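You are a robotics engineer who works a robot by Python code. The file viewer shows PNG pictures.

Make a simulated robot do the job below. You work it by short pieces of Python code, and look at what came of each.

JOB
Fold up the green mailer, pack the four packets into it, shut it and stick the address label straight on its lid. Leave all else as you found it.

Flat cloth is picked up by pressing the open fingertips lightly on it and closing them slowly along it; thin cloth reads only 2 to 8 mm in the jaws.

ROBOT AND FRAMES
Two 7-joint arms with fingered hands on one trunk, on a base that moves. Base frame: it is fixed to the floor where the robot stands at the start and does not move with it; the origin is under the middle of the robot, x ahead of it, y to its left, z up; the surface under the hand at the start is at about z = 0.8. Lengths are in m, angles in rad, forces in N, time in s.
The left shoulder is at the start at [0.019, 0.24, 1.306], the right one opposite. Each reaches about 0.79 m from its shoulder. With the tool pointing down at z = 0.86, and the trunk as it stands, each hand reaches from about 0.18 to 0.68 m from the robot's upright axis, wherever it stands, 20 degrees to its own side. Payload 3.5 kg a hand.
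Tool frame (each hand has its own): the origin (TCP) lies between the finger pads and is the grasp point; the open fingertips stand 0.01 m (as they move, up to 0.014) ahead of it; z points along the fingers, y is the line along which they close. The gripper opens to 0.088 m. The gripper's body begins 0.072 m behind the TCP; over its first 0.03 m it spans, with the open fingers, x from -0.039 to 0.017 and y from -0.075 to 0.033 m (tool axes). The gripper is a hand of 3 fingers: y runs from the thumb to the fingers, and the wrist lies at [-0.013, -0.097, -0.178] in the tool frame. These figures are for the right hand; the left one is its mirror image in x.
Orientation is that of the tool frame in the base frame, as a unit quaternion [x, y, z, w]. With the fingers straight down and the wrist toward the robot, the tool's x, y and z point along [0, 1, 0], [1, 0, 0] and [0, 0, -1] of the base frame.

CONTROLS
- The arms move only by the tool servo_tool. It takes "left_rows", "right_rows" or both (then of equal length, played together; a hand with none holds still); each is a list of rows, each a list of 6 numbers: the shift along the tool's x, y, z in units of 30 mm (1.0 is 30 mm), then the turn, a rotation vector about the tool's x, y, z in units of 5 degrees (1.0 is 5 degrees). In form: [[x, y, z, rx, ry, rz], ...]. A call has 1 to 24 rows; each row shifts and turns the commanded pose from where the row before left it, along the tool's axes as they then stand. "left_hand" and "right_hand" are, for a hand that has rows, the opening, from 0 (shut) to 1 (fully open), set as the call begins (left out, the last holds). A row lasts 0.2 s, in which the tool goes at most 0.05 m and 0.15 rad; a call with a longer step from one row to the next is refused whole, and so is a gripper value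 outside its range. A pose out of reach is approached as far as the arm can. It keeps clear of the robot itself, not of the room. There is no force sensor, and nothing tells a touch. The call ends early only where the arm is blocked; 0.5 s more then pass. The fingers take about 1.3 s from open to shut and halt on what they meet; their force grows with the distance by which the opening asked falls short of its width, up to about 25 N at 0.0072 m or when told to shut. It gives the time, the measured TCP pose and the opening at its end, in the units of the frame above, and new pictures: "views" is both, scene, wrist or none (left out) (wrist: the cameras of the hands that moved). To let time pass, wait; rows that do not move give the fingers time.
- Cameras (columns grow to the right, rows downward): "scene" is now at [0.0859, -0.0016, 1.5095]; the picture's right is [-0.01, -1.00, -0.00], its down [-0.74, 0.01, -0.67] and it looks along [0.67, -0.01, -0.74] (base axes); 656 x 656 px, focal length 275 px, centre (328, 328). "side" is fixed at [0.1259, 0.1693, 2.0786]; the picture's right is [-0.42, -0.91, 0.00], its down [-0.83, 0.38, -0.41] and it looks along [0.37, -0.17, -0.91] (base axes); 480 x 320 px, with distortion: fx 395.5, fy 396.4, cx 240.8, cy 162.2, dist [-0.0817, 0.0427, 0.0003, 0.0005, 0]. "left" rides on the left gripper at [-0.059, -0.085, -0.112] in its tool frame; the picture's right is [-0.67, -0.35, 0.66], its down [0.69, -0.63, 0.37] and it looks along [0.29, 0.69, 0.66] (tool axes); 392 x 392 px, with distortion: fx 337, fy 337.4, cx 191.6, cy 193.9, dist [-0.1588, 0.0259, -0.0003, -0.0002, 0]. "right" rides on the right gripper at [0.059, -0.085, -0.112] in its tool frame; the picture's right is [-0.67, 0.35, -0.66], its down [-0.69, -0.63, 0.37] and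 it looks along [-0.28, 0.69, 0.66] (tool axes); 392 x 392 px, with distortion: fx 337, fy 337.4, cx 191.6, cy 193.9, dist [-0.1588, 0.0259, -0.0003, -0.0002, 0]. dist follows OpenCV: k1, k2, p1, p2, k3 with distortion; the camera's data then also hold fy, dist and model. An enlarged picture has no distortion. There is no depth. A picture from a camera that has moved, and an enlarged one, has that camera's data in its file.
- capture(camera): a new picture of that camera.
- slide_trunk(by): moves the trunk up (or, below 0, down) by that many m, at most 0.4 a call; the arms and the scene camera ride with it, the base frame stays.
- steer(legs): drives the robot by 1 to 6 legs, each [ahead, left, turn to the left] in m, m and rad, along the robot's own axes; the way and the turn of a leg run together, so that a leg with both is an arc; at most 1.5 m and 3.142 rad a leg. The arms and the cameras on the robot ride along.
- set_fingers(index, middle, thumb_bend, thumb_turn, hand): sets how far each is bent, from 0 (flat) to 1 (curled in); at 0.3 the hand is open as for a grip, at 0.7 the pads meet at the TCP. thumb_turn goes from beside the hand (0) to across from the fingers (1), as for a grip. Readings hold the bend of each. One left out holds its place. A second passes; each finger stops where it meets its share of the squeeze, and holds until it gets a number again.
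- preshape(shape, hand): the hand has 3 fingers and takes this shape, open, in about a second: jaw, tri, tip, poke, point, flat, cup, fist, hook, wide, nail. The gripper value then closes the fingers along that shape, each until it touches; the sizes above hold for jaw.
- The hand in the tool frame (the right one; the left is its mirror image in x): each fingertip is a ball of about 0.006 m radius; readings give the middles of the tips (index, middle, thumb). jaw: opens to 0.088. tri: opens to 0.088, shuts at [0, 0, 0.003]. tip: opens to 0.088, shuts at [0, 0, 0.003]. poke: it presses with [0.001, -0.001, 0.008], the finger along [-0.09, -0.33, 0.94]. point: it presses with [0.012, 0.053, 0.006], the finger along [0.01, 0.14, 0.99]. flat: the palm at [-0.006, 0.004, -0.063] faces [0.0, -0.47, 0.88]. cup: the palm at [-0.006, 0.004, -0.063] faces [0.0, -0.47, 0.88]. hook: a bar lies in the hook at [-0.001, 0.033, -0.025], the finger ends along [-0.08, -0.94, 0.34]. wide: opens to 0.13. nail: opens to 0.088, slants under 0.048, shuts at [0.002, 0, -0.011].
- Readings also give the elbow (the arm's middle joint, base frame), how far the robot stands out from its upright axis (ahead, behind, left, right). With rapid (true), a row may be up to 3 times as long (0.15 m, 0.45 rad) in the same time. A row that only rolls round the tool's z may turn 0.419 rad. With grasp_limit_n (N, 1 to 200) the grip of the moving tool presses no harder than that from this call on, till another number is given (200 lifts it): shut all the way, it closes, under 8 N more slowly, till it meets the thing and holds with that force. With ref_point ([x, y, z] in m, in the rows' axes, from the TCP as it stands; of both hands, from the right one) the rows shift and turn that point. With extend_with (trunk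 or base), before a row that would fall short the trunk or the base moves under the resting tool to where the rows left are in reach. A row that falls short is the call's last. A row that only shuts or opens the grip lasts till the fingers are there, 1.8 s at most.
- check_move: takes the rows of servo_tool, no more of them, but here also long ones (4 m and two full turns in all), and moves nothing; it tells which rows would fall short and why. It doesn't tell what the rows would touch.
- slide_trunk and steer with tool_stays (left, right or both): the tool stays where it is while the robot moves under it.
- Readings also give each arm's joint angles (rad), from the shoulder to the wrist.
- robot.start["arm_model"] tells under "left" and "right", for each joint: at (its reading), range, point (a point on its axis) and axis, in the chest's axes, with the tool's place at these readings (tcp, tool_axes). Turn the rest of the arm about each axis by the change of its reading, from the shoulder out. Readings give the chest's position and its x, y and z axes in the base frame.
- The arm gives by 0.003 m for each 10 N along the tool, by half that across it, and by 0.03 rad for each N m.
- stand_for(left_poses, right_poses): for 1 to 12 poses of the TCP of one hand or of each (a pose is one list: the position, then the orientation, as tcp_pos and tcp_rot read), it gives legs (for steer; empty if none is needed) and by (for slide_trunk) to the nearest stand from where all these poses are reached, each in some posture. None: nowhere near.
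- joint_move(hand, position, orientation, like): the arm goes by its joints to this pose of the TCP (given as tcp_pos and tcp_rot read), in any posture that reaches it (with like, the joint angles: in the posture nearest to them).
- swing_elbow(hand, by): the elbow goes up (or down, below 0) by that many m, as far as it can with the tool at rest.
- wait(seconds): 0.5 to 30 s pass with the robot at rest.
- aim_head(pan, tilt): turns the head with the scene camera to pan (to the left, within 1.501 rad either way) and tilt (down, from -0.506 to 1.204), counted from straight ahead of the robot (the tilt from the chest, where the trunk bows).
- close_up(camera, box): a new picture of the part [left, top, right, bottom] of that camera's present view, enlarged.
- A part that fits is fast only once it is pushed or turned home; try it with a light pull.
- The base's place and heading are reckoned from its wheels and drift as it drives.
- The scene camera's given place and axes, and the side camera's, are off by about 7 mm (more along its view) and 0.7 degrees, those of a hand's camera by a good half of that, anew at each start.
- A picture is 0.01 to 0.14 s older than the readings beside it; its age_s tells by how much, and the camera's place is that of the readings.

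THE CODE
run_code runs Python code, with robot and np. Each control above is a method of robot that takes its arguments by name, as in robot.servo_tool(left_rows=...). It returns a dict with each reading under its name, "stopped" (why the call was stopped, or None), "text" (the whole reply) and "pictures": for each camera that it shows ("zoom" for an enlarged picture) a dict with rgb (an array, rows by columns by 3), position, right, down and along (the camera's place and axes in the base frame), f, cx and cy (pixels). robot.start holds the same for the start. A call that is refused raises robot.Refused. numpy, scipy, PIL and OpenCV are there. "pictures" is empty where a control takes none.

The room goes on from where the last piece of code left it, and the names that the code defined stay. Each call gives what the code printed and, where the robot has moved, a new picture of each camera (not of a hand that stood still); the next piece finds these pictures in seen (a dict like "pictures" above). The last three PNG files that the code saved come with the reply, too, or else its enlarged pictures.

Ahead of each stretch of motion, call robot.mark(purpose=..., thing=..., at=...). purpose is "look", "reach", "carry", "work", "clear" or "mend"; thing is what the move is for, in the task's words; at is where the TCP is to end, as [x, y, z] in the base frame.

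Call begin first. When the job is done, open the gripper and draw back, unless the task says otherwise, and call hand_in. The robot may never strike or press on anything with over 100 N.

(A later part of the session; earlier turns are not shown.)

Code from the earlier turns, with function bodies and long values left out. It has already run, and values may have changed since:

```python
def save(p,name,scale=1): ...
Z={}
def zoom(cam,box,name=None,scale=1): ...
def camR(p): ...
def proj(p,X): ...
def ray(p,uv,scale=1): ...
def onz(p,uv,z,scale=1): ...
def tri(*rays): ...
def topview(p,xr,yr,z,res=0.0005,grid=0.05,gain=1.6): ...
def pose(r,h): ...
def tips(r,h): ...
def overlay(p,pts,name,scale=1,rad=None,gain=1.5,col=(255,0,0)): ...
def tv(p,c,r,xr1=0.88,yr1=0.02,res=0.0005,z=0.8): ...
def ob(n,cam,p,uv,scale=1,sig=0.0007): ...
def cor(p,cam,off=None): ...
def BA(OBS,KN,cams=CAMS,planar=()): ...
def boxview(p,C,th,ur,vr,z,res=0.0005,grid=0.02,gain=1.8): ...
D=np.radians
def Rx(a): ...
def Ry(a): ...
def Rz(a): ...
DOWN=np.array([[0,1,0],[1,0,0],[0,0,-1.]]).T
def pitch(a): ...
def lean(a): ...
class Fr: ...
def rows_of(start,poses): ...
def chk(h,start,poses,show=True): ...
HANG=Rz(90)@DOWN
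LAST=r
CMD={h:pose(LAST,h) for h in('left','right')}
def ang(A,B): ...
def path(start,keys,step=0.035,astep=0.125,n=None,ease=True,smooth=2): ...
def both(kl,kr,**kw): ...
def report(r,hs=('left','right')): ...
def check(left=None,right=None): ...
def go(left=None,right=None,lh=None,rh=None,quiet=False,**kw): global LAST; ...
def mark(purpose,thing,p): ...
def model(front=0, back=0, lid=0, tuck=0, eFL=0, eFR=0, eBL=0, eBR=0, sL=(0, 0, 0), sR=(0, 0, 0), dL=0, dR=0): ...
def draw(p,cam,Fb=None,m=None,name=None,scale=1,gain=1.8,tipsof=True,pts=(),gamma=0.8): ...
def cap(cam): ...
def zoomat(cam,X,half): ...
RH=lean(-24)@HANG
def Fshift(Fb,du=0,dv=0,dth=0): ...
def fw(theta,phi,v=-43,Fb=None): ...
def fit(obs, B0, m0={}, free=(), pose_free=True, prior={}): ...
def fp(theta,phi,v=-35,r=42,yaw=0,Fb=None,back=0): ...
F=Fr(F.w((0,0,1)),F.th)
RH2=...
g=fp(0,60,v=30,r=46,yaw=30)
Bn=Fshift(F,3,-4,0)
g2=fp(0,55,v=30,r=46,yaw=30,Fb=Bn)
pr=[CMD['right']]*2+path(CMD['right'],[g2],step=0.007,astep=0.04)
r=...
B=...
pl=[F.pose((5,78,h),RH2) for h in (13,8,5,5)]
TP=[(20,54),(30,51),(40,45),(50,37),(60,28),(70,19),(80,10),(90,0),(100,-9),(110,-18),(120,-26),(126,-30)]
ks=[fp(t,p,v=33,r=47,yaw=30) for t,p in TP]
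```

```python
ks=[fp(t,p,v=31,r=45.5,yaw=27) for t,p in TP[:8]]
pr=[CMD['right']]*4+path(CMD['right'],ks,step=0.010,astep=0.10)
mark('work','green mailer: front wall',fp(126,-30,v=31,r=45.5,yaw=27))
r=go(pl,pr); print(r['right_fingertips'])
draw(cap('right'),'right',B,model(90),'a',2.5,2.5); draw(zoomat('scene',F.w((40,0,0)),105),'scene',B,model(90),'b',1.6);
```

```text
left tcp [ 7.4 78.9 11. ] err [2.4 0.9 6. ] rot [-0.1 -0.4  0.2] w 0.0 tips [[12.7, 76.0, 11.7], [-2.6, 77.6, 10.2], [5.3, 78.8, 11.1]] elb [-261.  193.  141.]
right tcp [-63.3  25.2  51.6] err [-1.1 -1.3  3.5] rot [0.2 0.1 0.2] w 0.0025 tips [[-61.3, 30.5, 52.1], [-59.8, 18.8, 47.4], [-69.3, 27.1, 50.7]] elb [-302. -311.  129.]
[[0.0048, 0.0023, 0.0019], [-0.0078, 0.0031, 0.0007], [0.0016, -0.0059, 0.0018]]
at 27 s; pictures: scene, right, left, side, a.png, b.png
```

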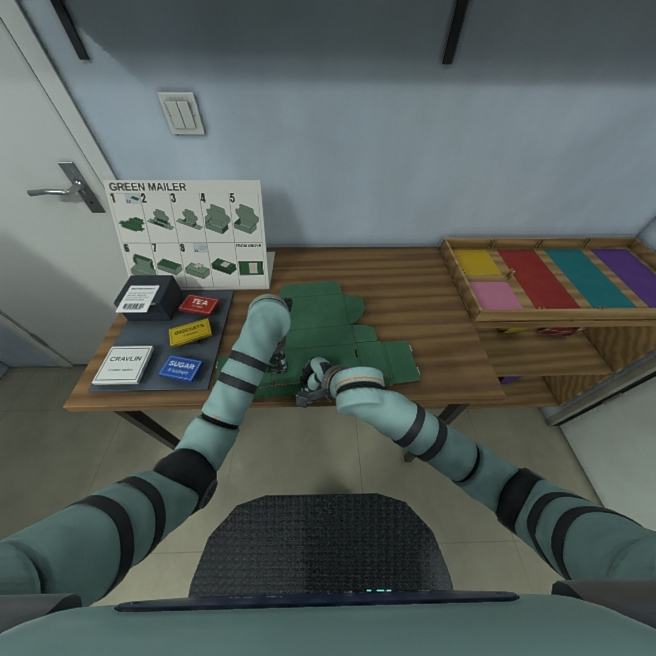

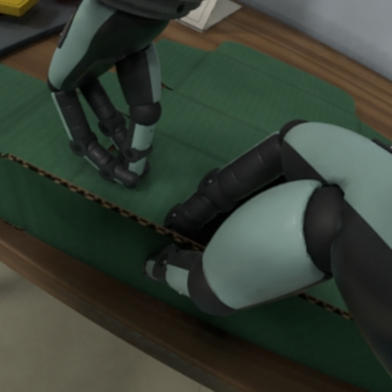

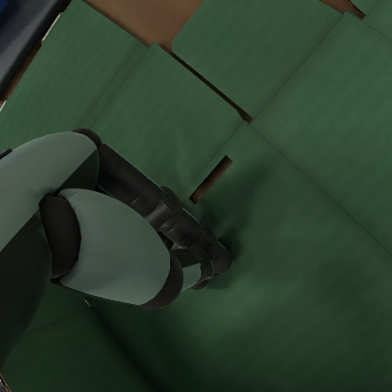

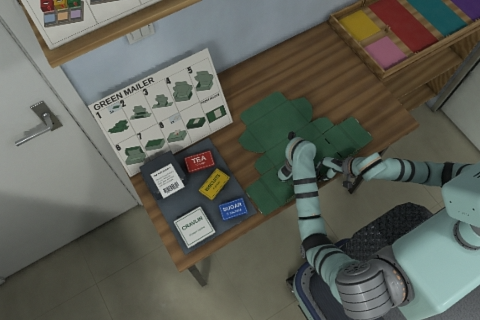

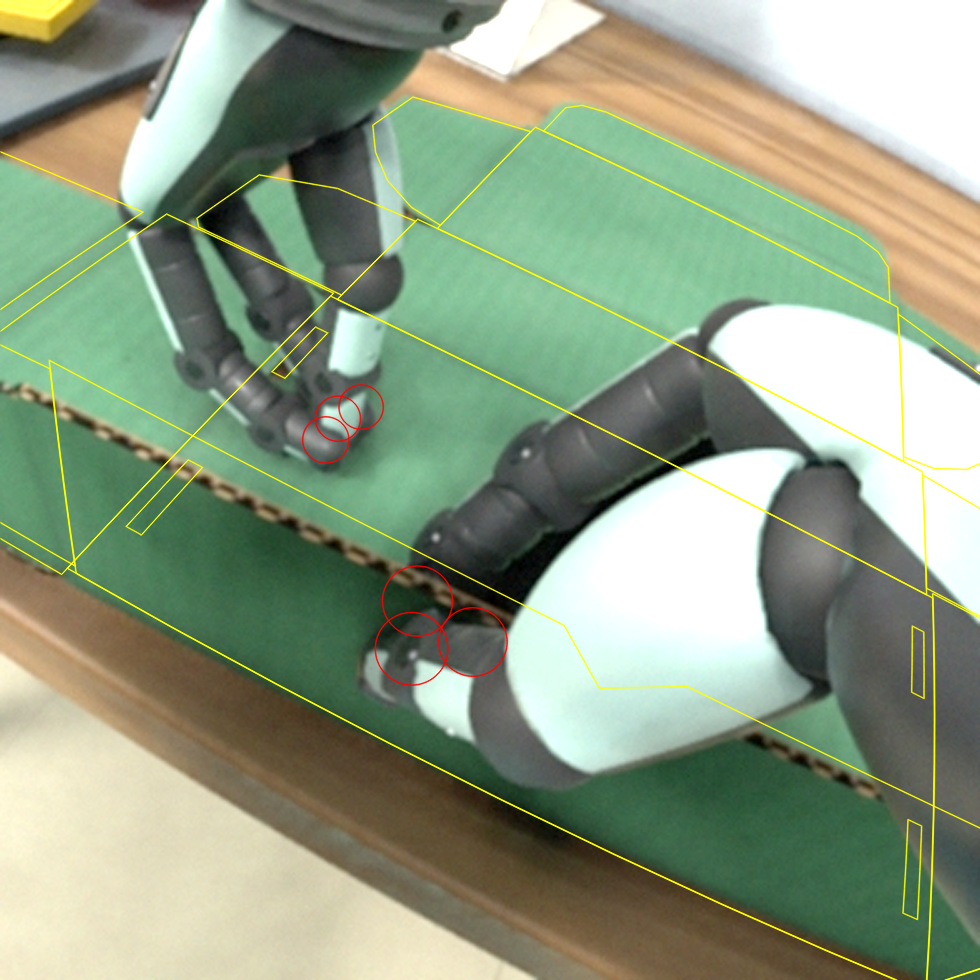

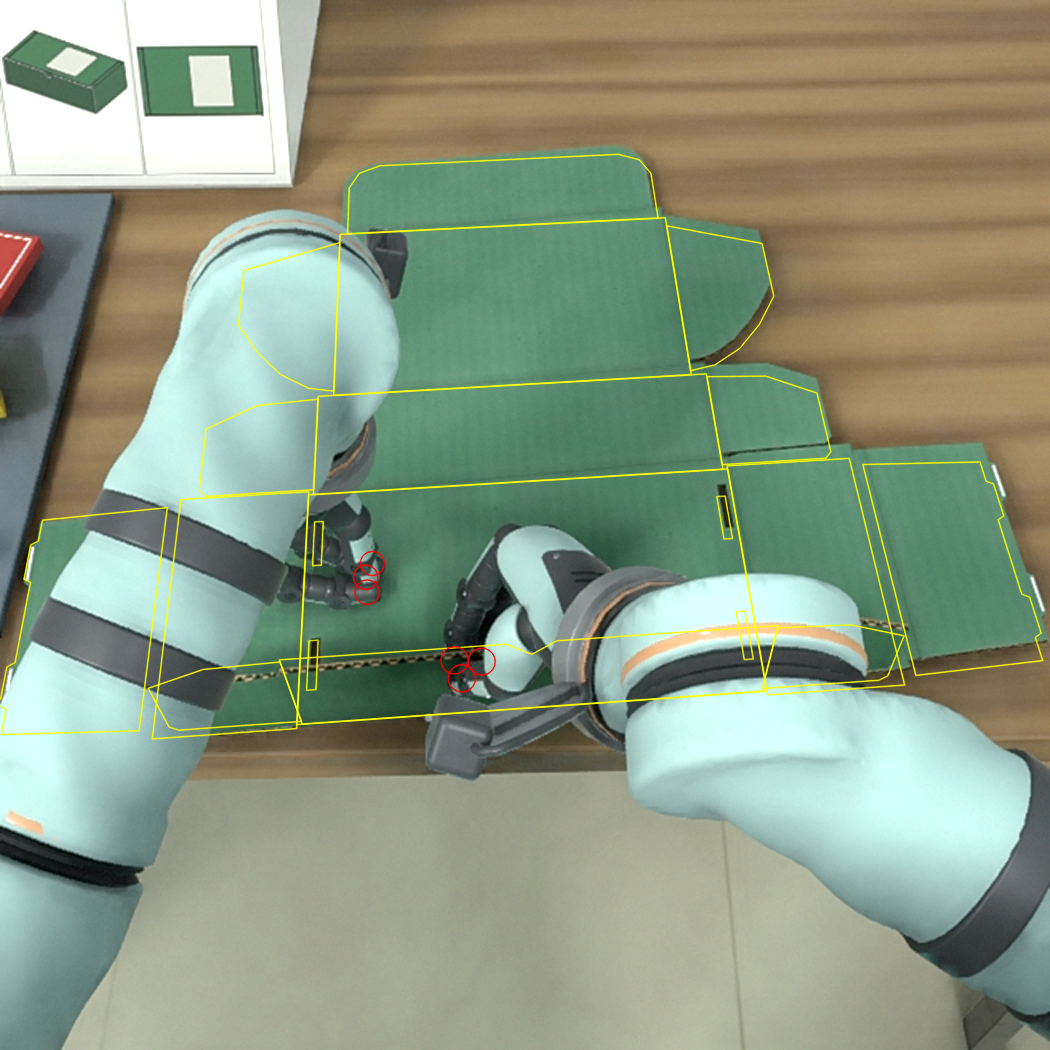

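```python
ks=[fp(t,p,v=31,r=42.5,yaw=27) for t,p in [(100,-8),(110,-16),(120,-24),(130,-32)]]
pr=path(CMD['right'],ks,step=0.010,astep=0.10)
if check(None,pr):
    r=go(None,pr); print(r['right_fingertips'])
    draw(cap('right'),'right',B,model(125),'a',2.5,2.5); draw(zoomat('scene',F.w((40,0,0)),105),'scene',B,model(125),'b',1.6);
```

```text
CHECK: every row is in reach
right tcp [-36.7  26.7  39.3] err [-2.8 -1.4  4.4] rot [ 0.4 -0.1  0.4] w 0.0023 tips [[-34.7, 32.0, 37.6], [-35.9, 20.1, 34.1], [-41.7, 29.2, 43.0]] elb [-220. -273.  169.]
[[0.0045, 0.0029, 0.0026], [-0.0078, 0.0031, 0.0007], [0.0028, -0.006, 0.0008]]
at 29 s; pictures: scene, right, side, a.png, b.png
```

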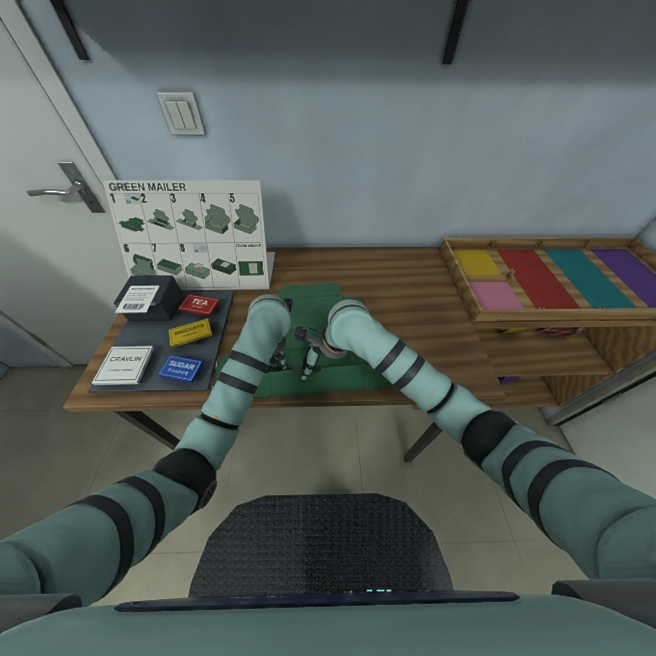

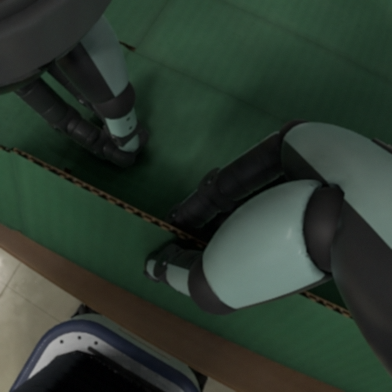

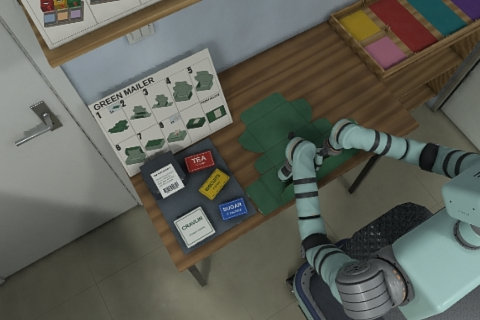

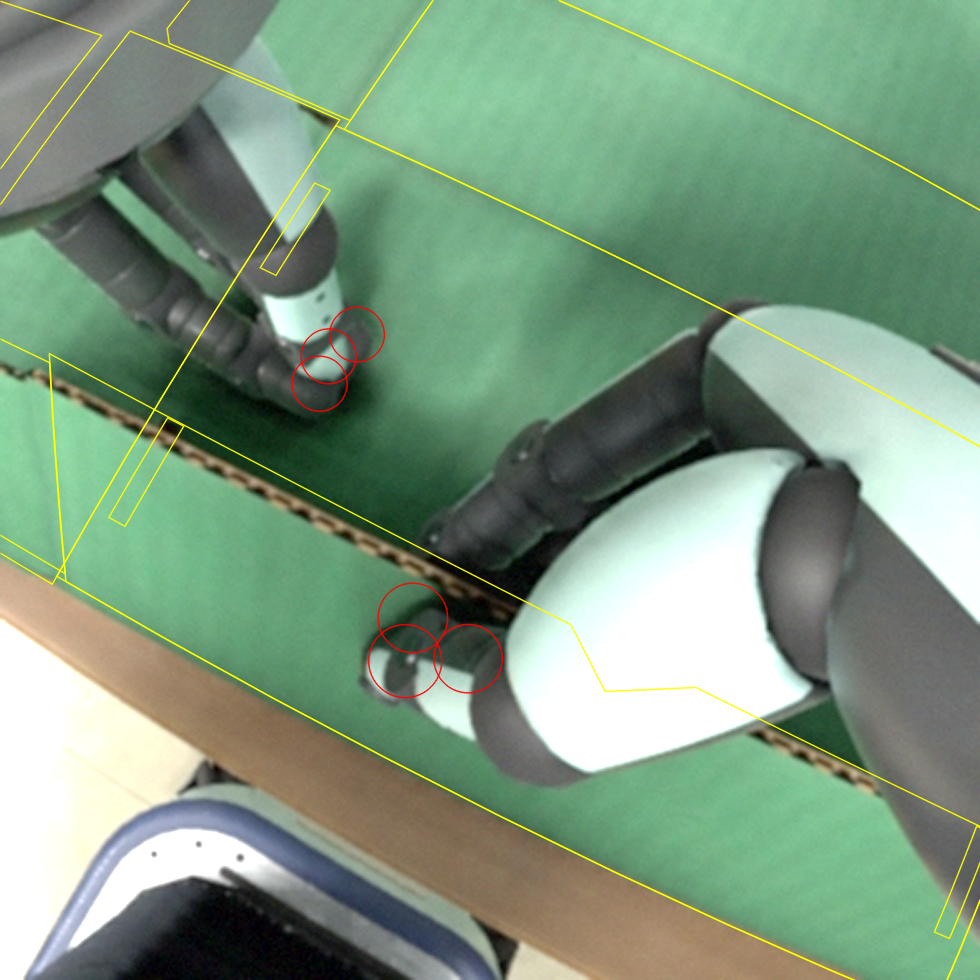

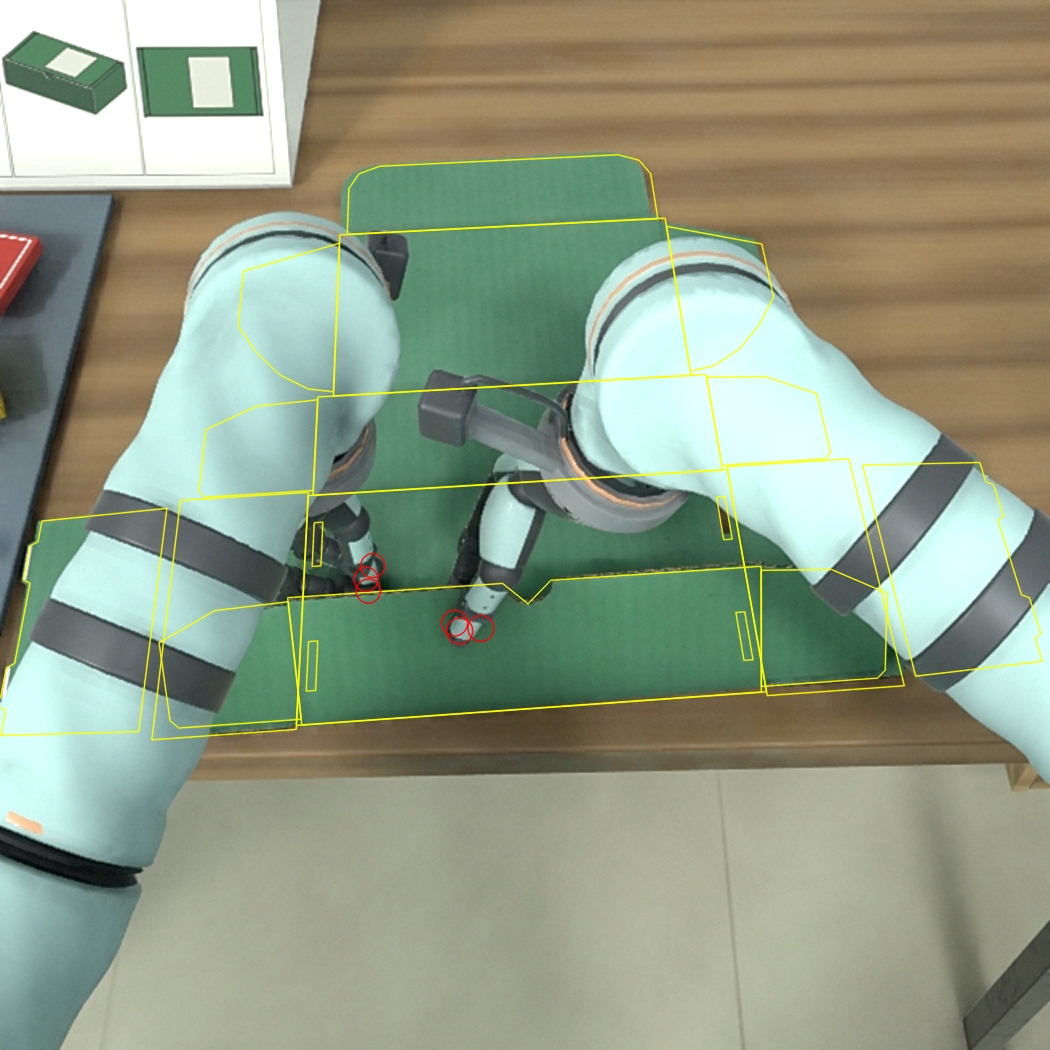

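```python
ks=[fp(115,-20,v=31,r=43,yaw=27),fp(100,-8,v=31,r=44,yaw=22),fp(88,0,v=15,r=46,yaw=15),fp(86,0,v=-35,r=44,yaw=5)]
pr=[CMD['right']]+path(CMD['right'],ks,step=0.02,astep=0.11)
if check(None,pr):
    mark('reach','green mailer: front wall',pr[-1])
    r=go(None,pr,rh=0.75); print(r['right_fingertips'])
    draw(cap('right'),'right',B,model(90),'a',2.5,2.5); draw(zoomat('scene',F.w((40,0,0)),105),'scene',B,model(90),'b',1.6);
```

```text
CHECK: every row is in reach
right tcp [-63.6 -40.   47.8] err [-1.9 -1.2  1.1] rot [0. 0. 0.] w 0.0681 tips [[-25.1, -32.3, 42.4], [-24.3, -46.6, 43.4], [-104.7, -42.3, 44.7]] elb [-278. -322.  144.]
[[0.0051, 0.0388, 0.0058], [-0.009, 0.0389, 0.0036], [-0.0003, -0.0412, 0.0031]]
at 33 s; pictures: scene, right, side, a.png, b.png
```

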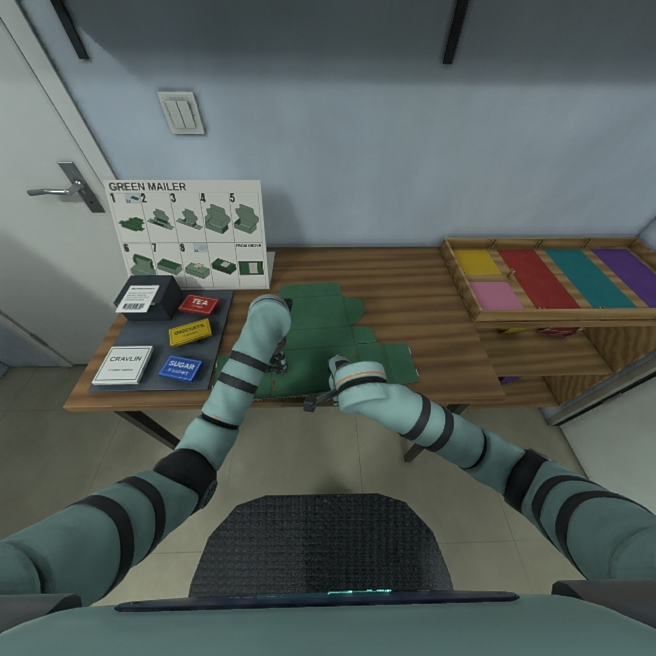

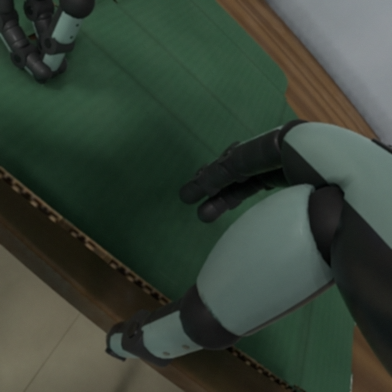

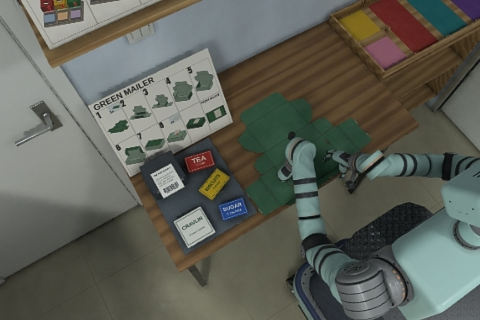

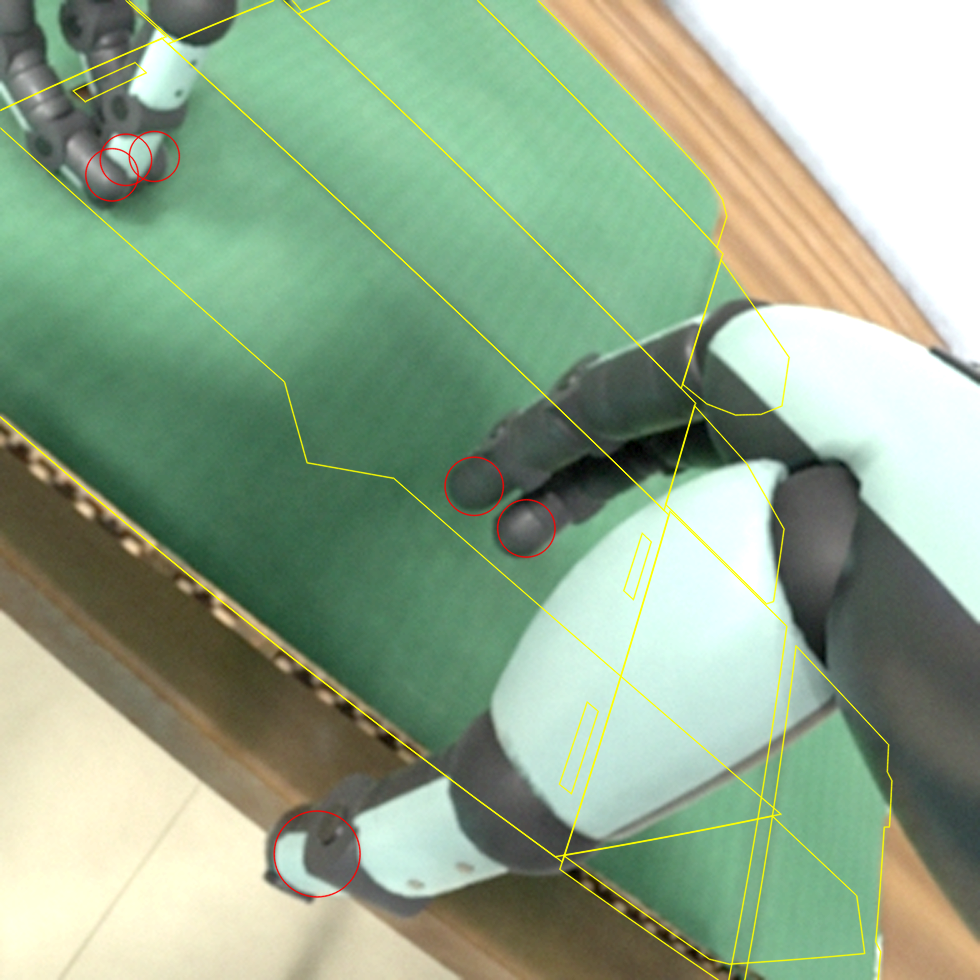

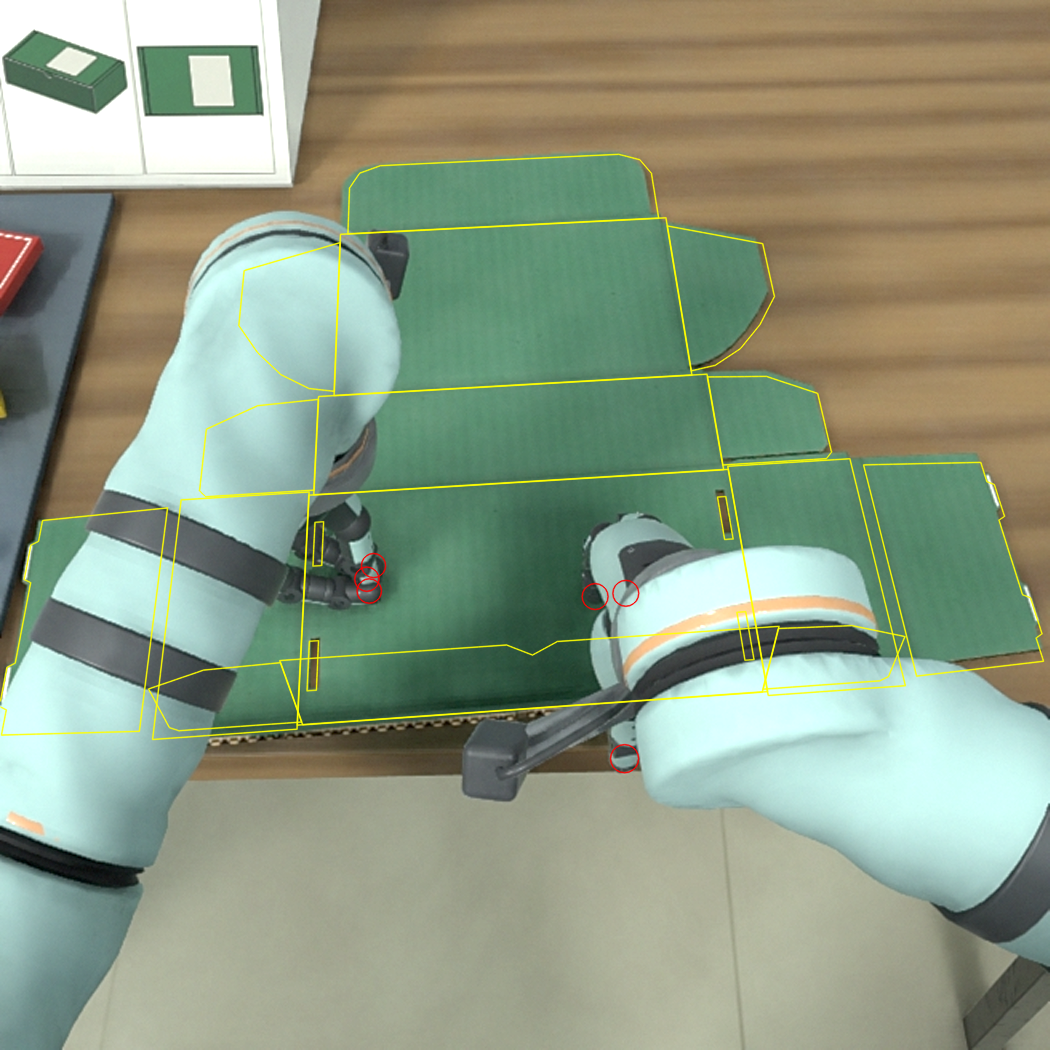

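```python
for th in range(54,68,2):
    M=model(th); P=M['front']; 
    print(th,np.round(proj(cor(Z['b'],'scene'),B.w(P[5]))*1.6), np.round(proj(cor(Z['a'],'right'),B.w(P[5]*0.1+P[4]*0.9))*2.5))
print(B.b(tips(LAST,'right')),LAST['right_bend'])
draw(zoom('right',[80,240,230,390]),'right',B,model(60),'a',2.5,2.5); draw(zoomat('scene',F.w((-80,-20,50)),35),'scene',B,model(60),'b2',1.5);
draw(zoomat('side',F.w((-80,-20,50)),35),'side',B,model(60),'c',2);
```

```text
54 [280. 757.] [ 41. 544.]
56 [279. 752.] [ 52. 531.]
58 [279. 746.] [ 64. 518.]
60 [279. 741.] [ 76. 504.]
62 [279. 735.] [ 87. 491.]
64 [279. 730.] [ 99. 478.]
66 [278. 724.] [111. 465.]
[[ -30.229   -30.6704   42.4446]
 [ -30.124   -44.9093   43.3949]
 [-110.2257  -36.3114   44.7141]] [0.4, 0.4, 0.39, 0.99]
at 33 s; pictures: a.png, b2.png, c.png
```

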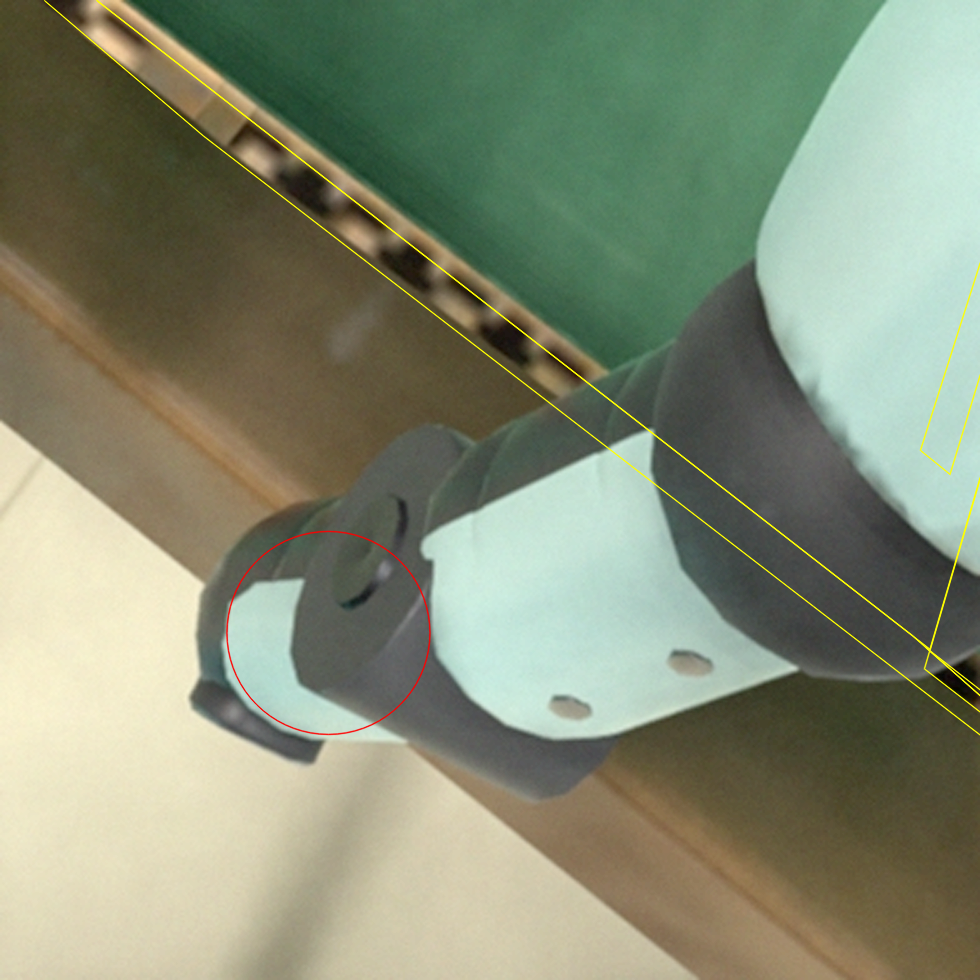

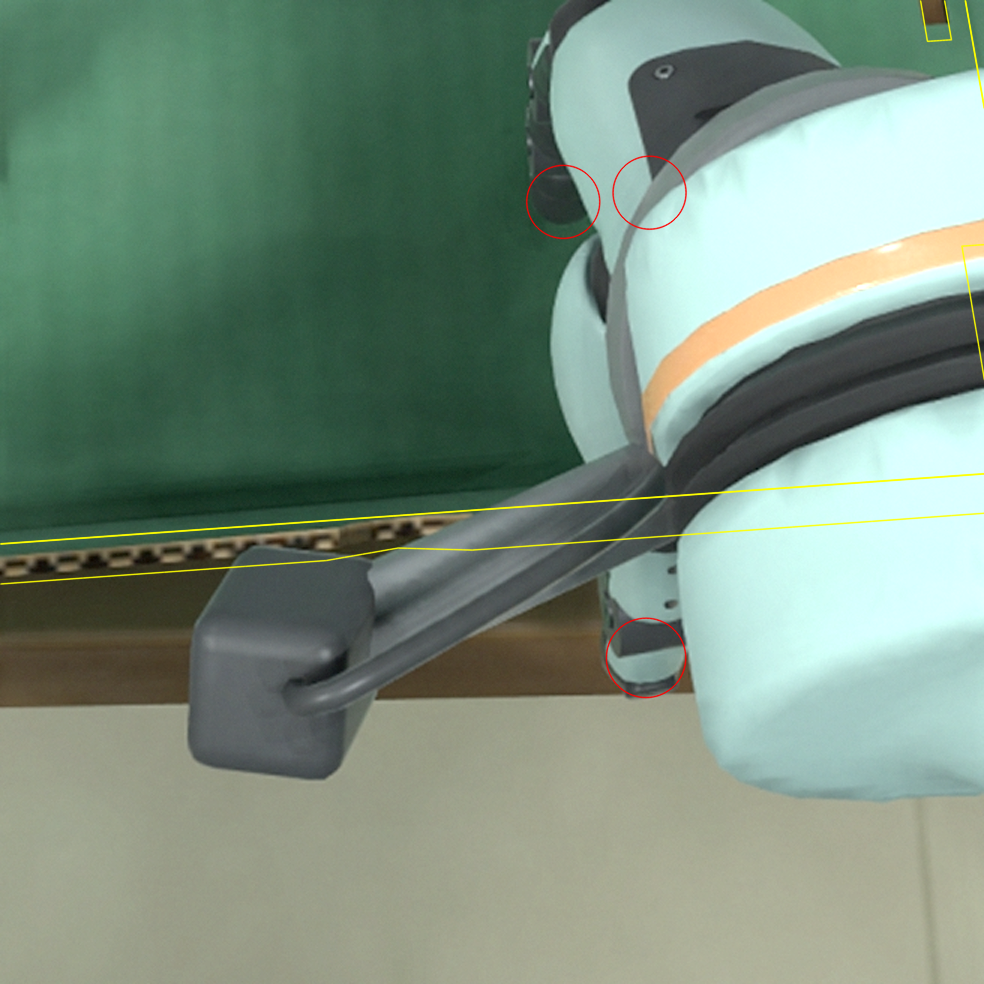

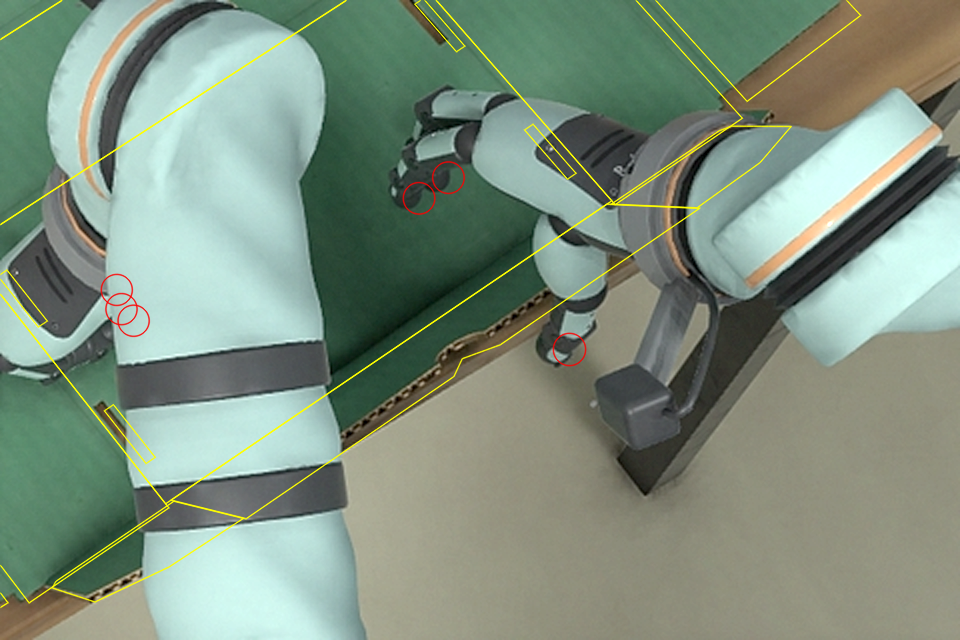

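```python
B=Fshift(B,1.5,0,0.5)
g=fp(80,6,v=-35,r=48,yaw=5)
mark('reach','green mailer: front wall',g)
r=go(None,path(CMD['right'],[g],n=8),rh=0.0); print(r['right_fingertips'],B.b(tips(r,'right')))
draw(cap('right'),'right',B,model(82),'a',2.5,2.5); draw(zoomat('scene',F.w((40,0,0)),105),'scene',B,model(82),'b',1.6);
```

```text
right tcp [-65.6 -40.5  50.3] err [-0.3 -0.8  0.2] rot [ 0.1 -0.   0. ] w 0.0183 tips [[-56.0, -34.3, 47.5], [-54.9, -48.5, 45.8], [-90.2, -42.8, 45.3]] elb [-286. -334.  144.]
[[0.0052, 0.0097, 0.0043], [-0.0091, 0.0097, 0.0048], [-0.001, -0.025, 0.0023]] [[-62.8849 -30.411   47.5227]
 [-62.6994 -44.6084  45.7515]
 [-97.5446 -36.7622  45.3097]]
at 36 s; pictures: scene, right, side, a.png, b.png
```

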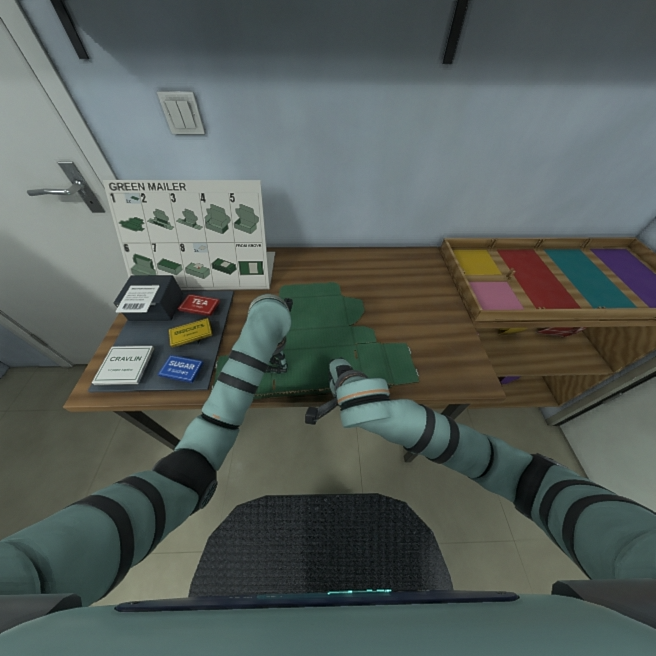

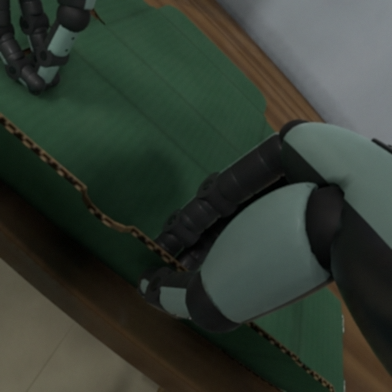

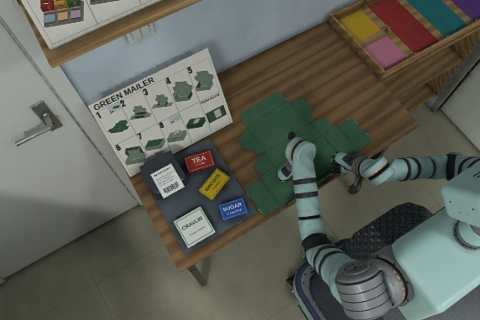

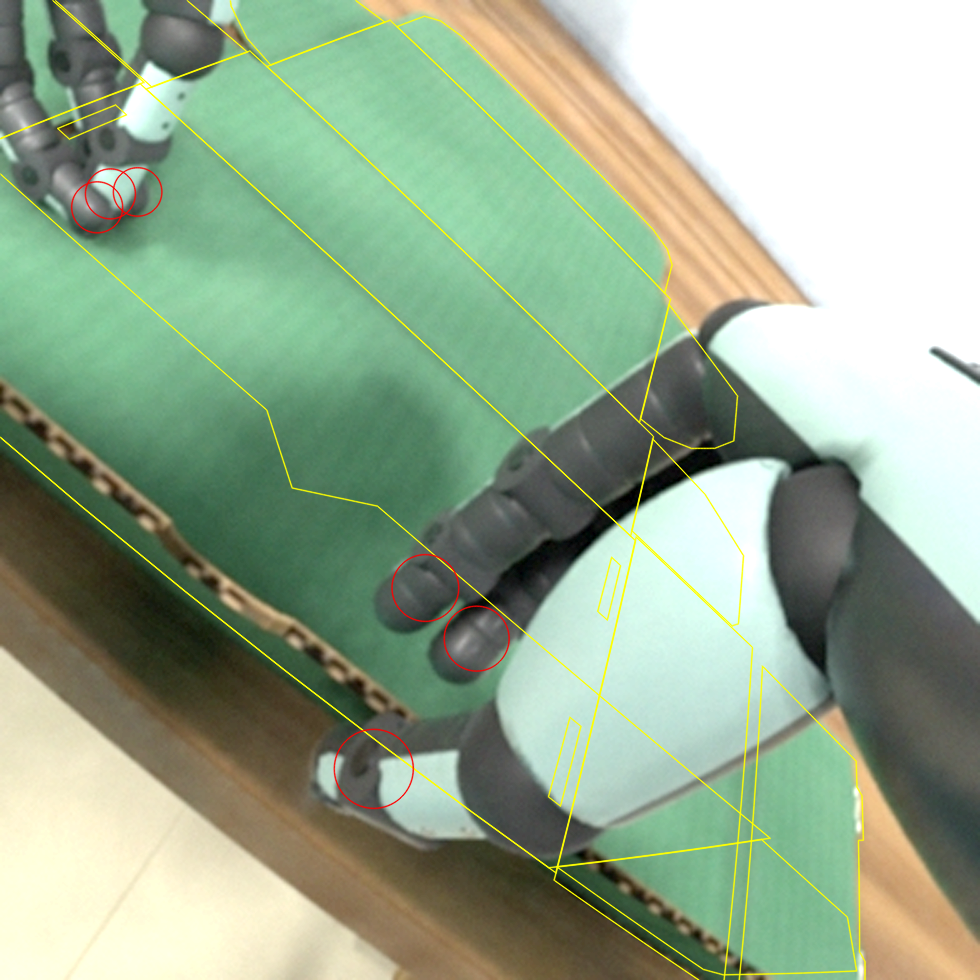

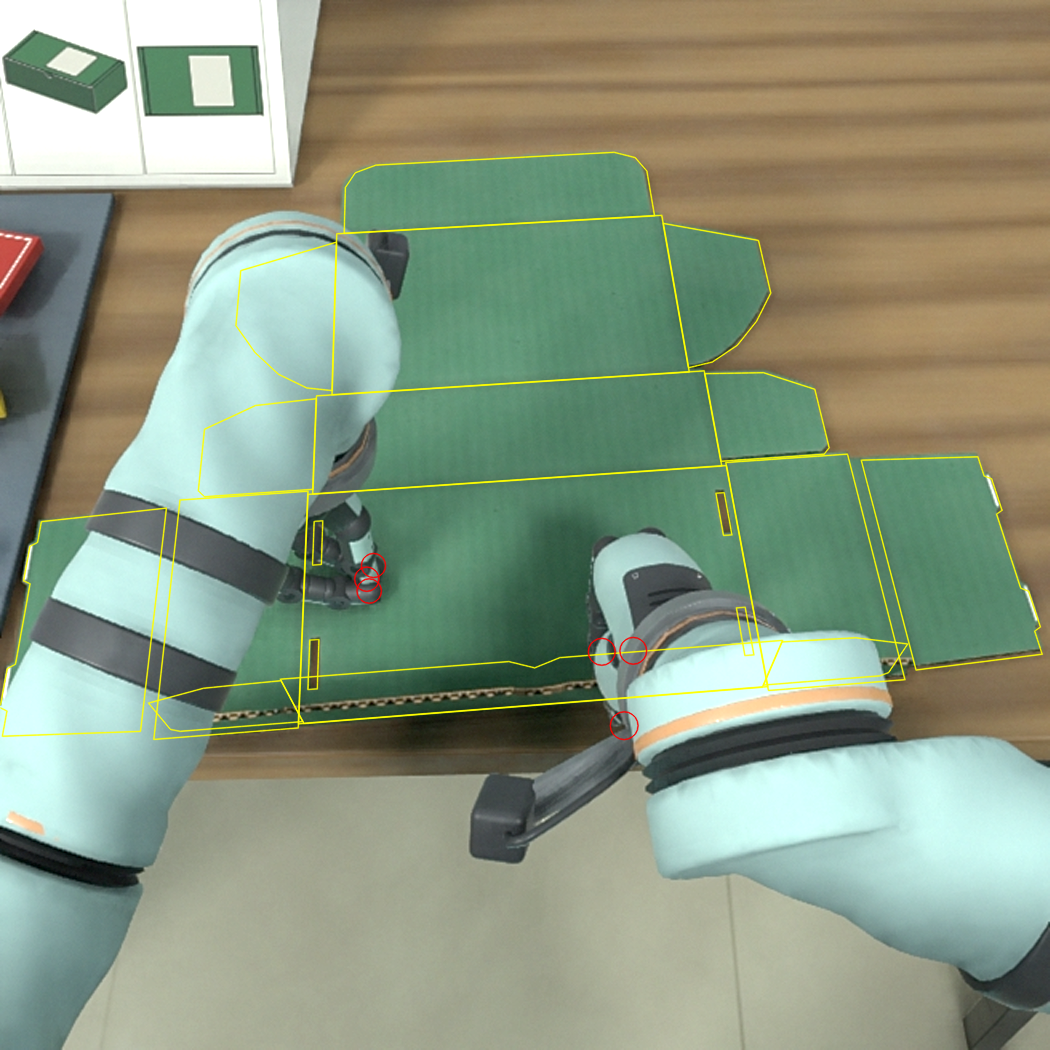

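```python
r=go(None,[CMD['right']]*2); print(r['right_fingertips'],B.b(tips(r,'right')),r['t'])
draw(cap('right'),'right',B,model(82),'a',2.5,2.5);
```

```text
right tcp [-65.2 -40.2  50.6] err [ 0.1 -0.6  0.5] rot [ 0.2 -0.3  0.1] w 0.0 tips [[-69.0, -34.9, 49.5], [-66.3, -50.0, 48.1], [-77.9, -41.0, 47.7]] elb [-284. -333.  142.]
[[0.0055, -0.0035, 0.0012], [-0.0098, -0.002, 0.0014], [-0.0001, -0.013, 0.0015]] [[-75.892  -30.1709  49.5252]
 [-74.2135 -45.3883  48.113 ]
 [-85.2419 -35.7295  47.6863]] 36.5
at 36 s; pictures: scene, right, side, a.png
```

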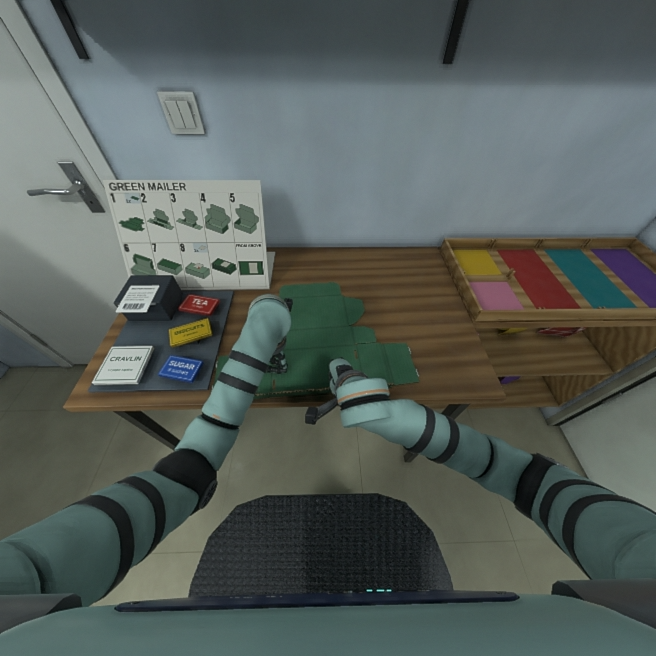

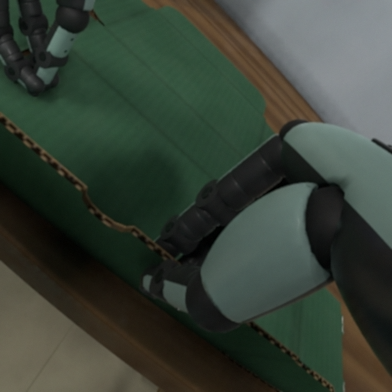

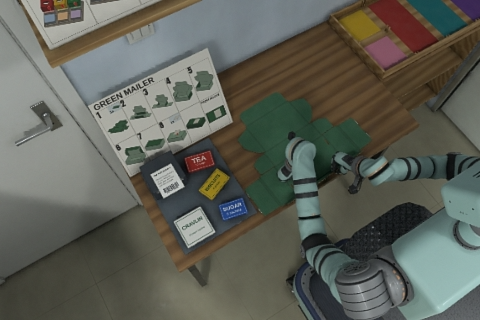

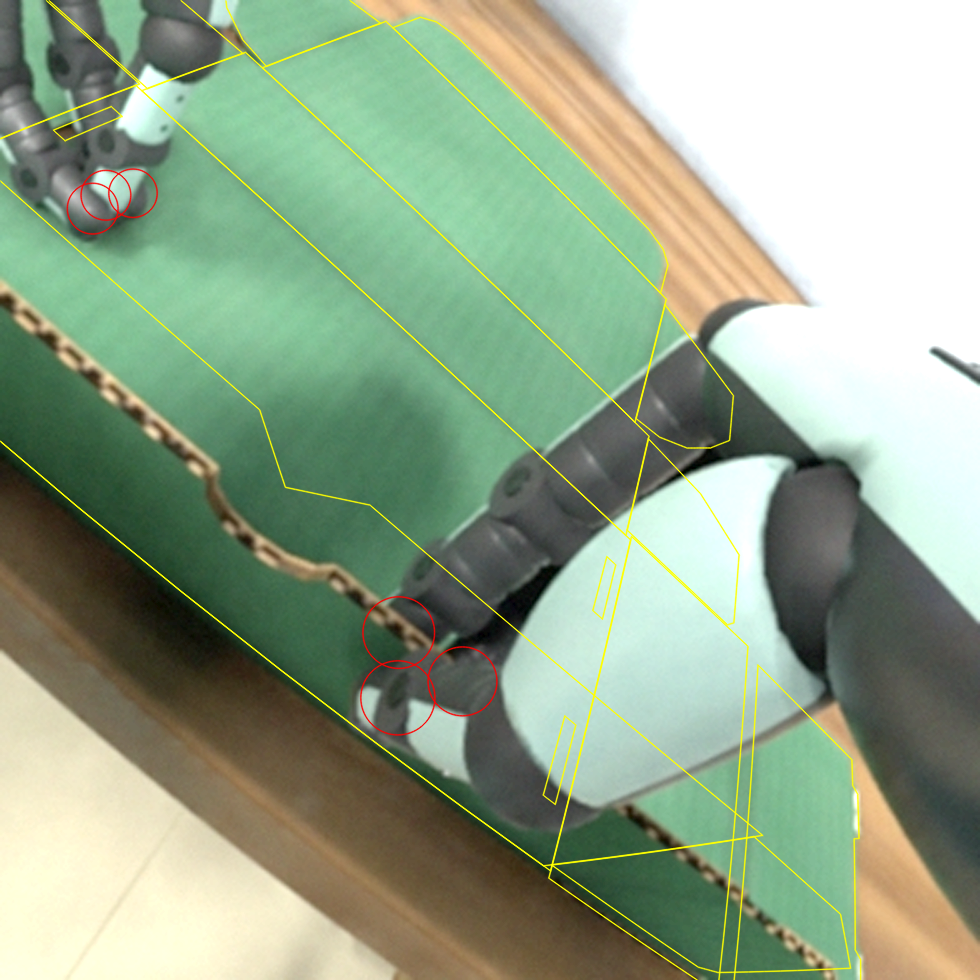

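```python
def pinpt(h,r=None):
    t=np.array((r or LAST)[h+'_fingertips'])*1000; return ((t[0]+t[1])/2+t[2])/2
PIN=pinpt('right'); print(PIN)
def fq(theta,phi,v=-37,r=48.5,yaw=5,Fb=None):
    d=np.array([-np.cos(D(theta)),0,np.sin(D(theta))]); return (Fb or B).pose(np.array([-64,v,0.8])+r*d,pitch(phi)@DOWN@Ry(yaw),PIN)
print(B.b(fq(72,6,r=50)[0]),B.b(CMD['right'][0]))
pr1=path(CMD['right'],[fq(t,p) for t,p in [(82,3),(92,-3),(102,-10),(112,-17),(122,-24)]],step=0.010,astep=0.09)
pr2=path(pr1[-1],[fq(t,p) for t,p in [(132,-31),(142,-38),(150,-43),(156,-47)]],step=0.008,astep=0.08)
pl2=path(CMD['left'],[B.pose((25,90,35),RH2),B.pose((45,130,70),lean(-45)@HANG)],step=0.025,n=5)
print(len(pr1),len(pr2),len(pl2))
check([CMD['left']]*len(pr1)+pl2,pr1+[pr1[-1]]+pr2)
```

```text
[-1.125 -7.875  1.4  ]
[-71.775  -36.0013  50.6605] [-72.5434 -35.1743  50.0522]
8 7 5
CHECK: every row is in reach
at 36 s; pictures: scene, side
```

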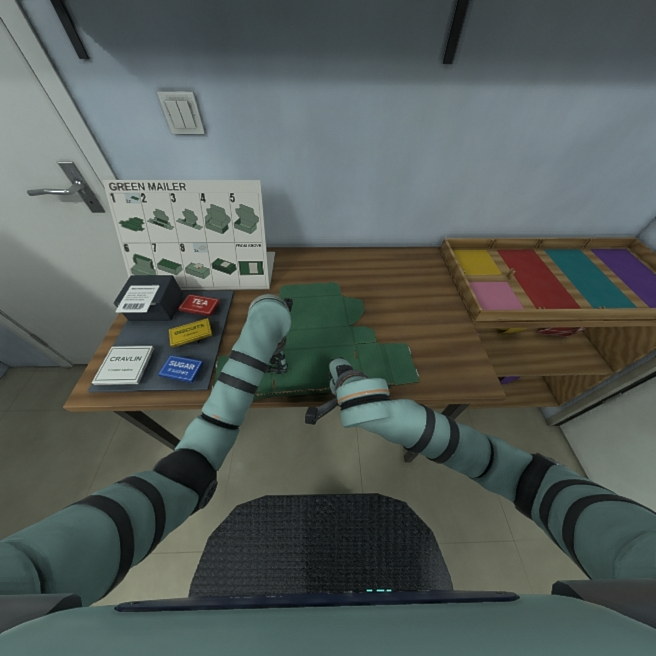

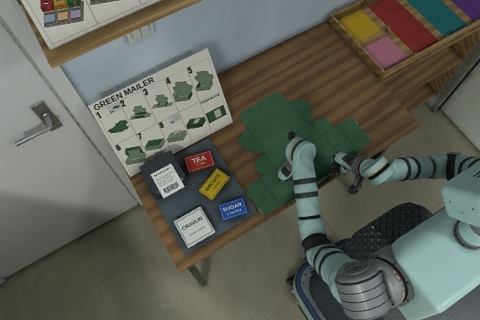

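```python
R0=lean(-90)@HANG
def RB(theta,psi,tau): return Ry(-theta)@Rz(-psi)@R0@Rx(tau)
pl2=path(CMD['left'],[B.pose((22,90,35),RH2),F.pose((50,150,70),RB(6,6,-40)),F.pose((88,205,62),RB(16,15,-15))],step=0.03,astep=0.12)
Bs=Fshift(F,-40,0,0)
def bp(theta,psi,tau,r=55,v=97,Fb=None,tip=(0,0,2),lag=0):
    return (Fb or Bs).pose((64+r*np.cos(D(theta)),v,0.8+r*np.sin(D(theta))),RB(theta-lag,psi,tau),tip)
seq=[F.pose((73,97,44),RB(16,15,-15)),bp(35,15,-10),bp(60,15,0),bp(90,20,5),bp(120,25,12),bp(140,30,18),bp(155,35,22)]
print(len(pl2)); check(pl2+seq,[pr1[-1]]+pr2+[fq(90,0,Fb=Bs)]*6+[F.pose((-150,-250,120),DOWN)])
```

```text
10
CHECK: right hand would fall short: row 15, 16, 17 (row 15: joint 4 at its end (1 is at the shoulder); short by 0.077 m and 0.035 rad; the last pose is in reach with the trunk moved by 0.05 m; with extend_with the robot looks for a place from which the rows are in reach)
at 36 s; pictures: scene, side
```

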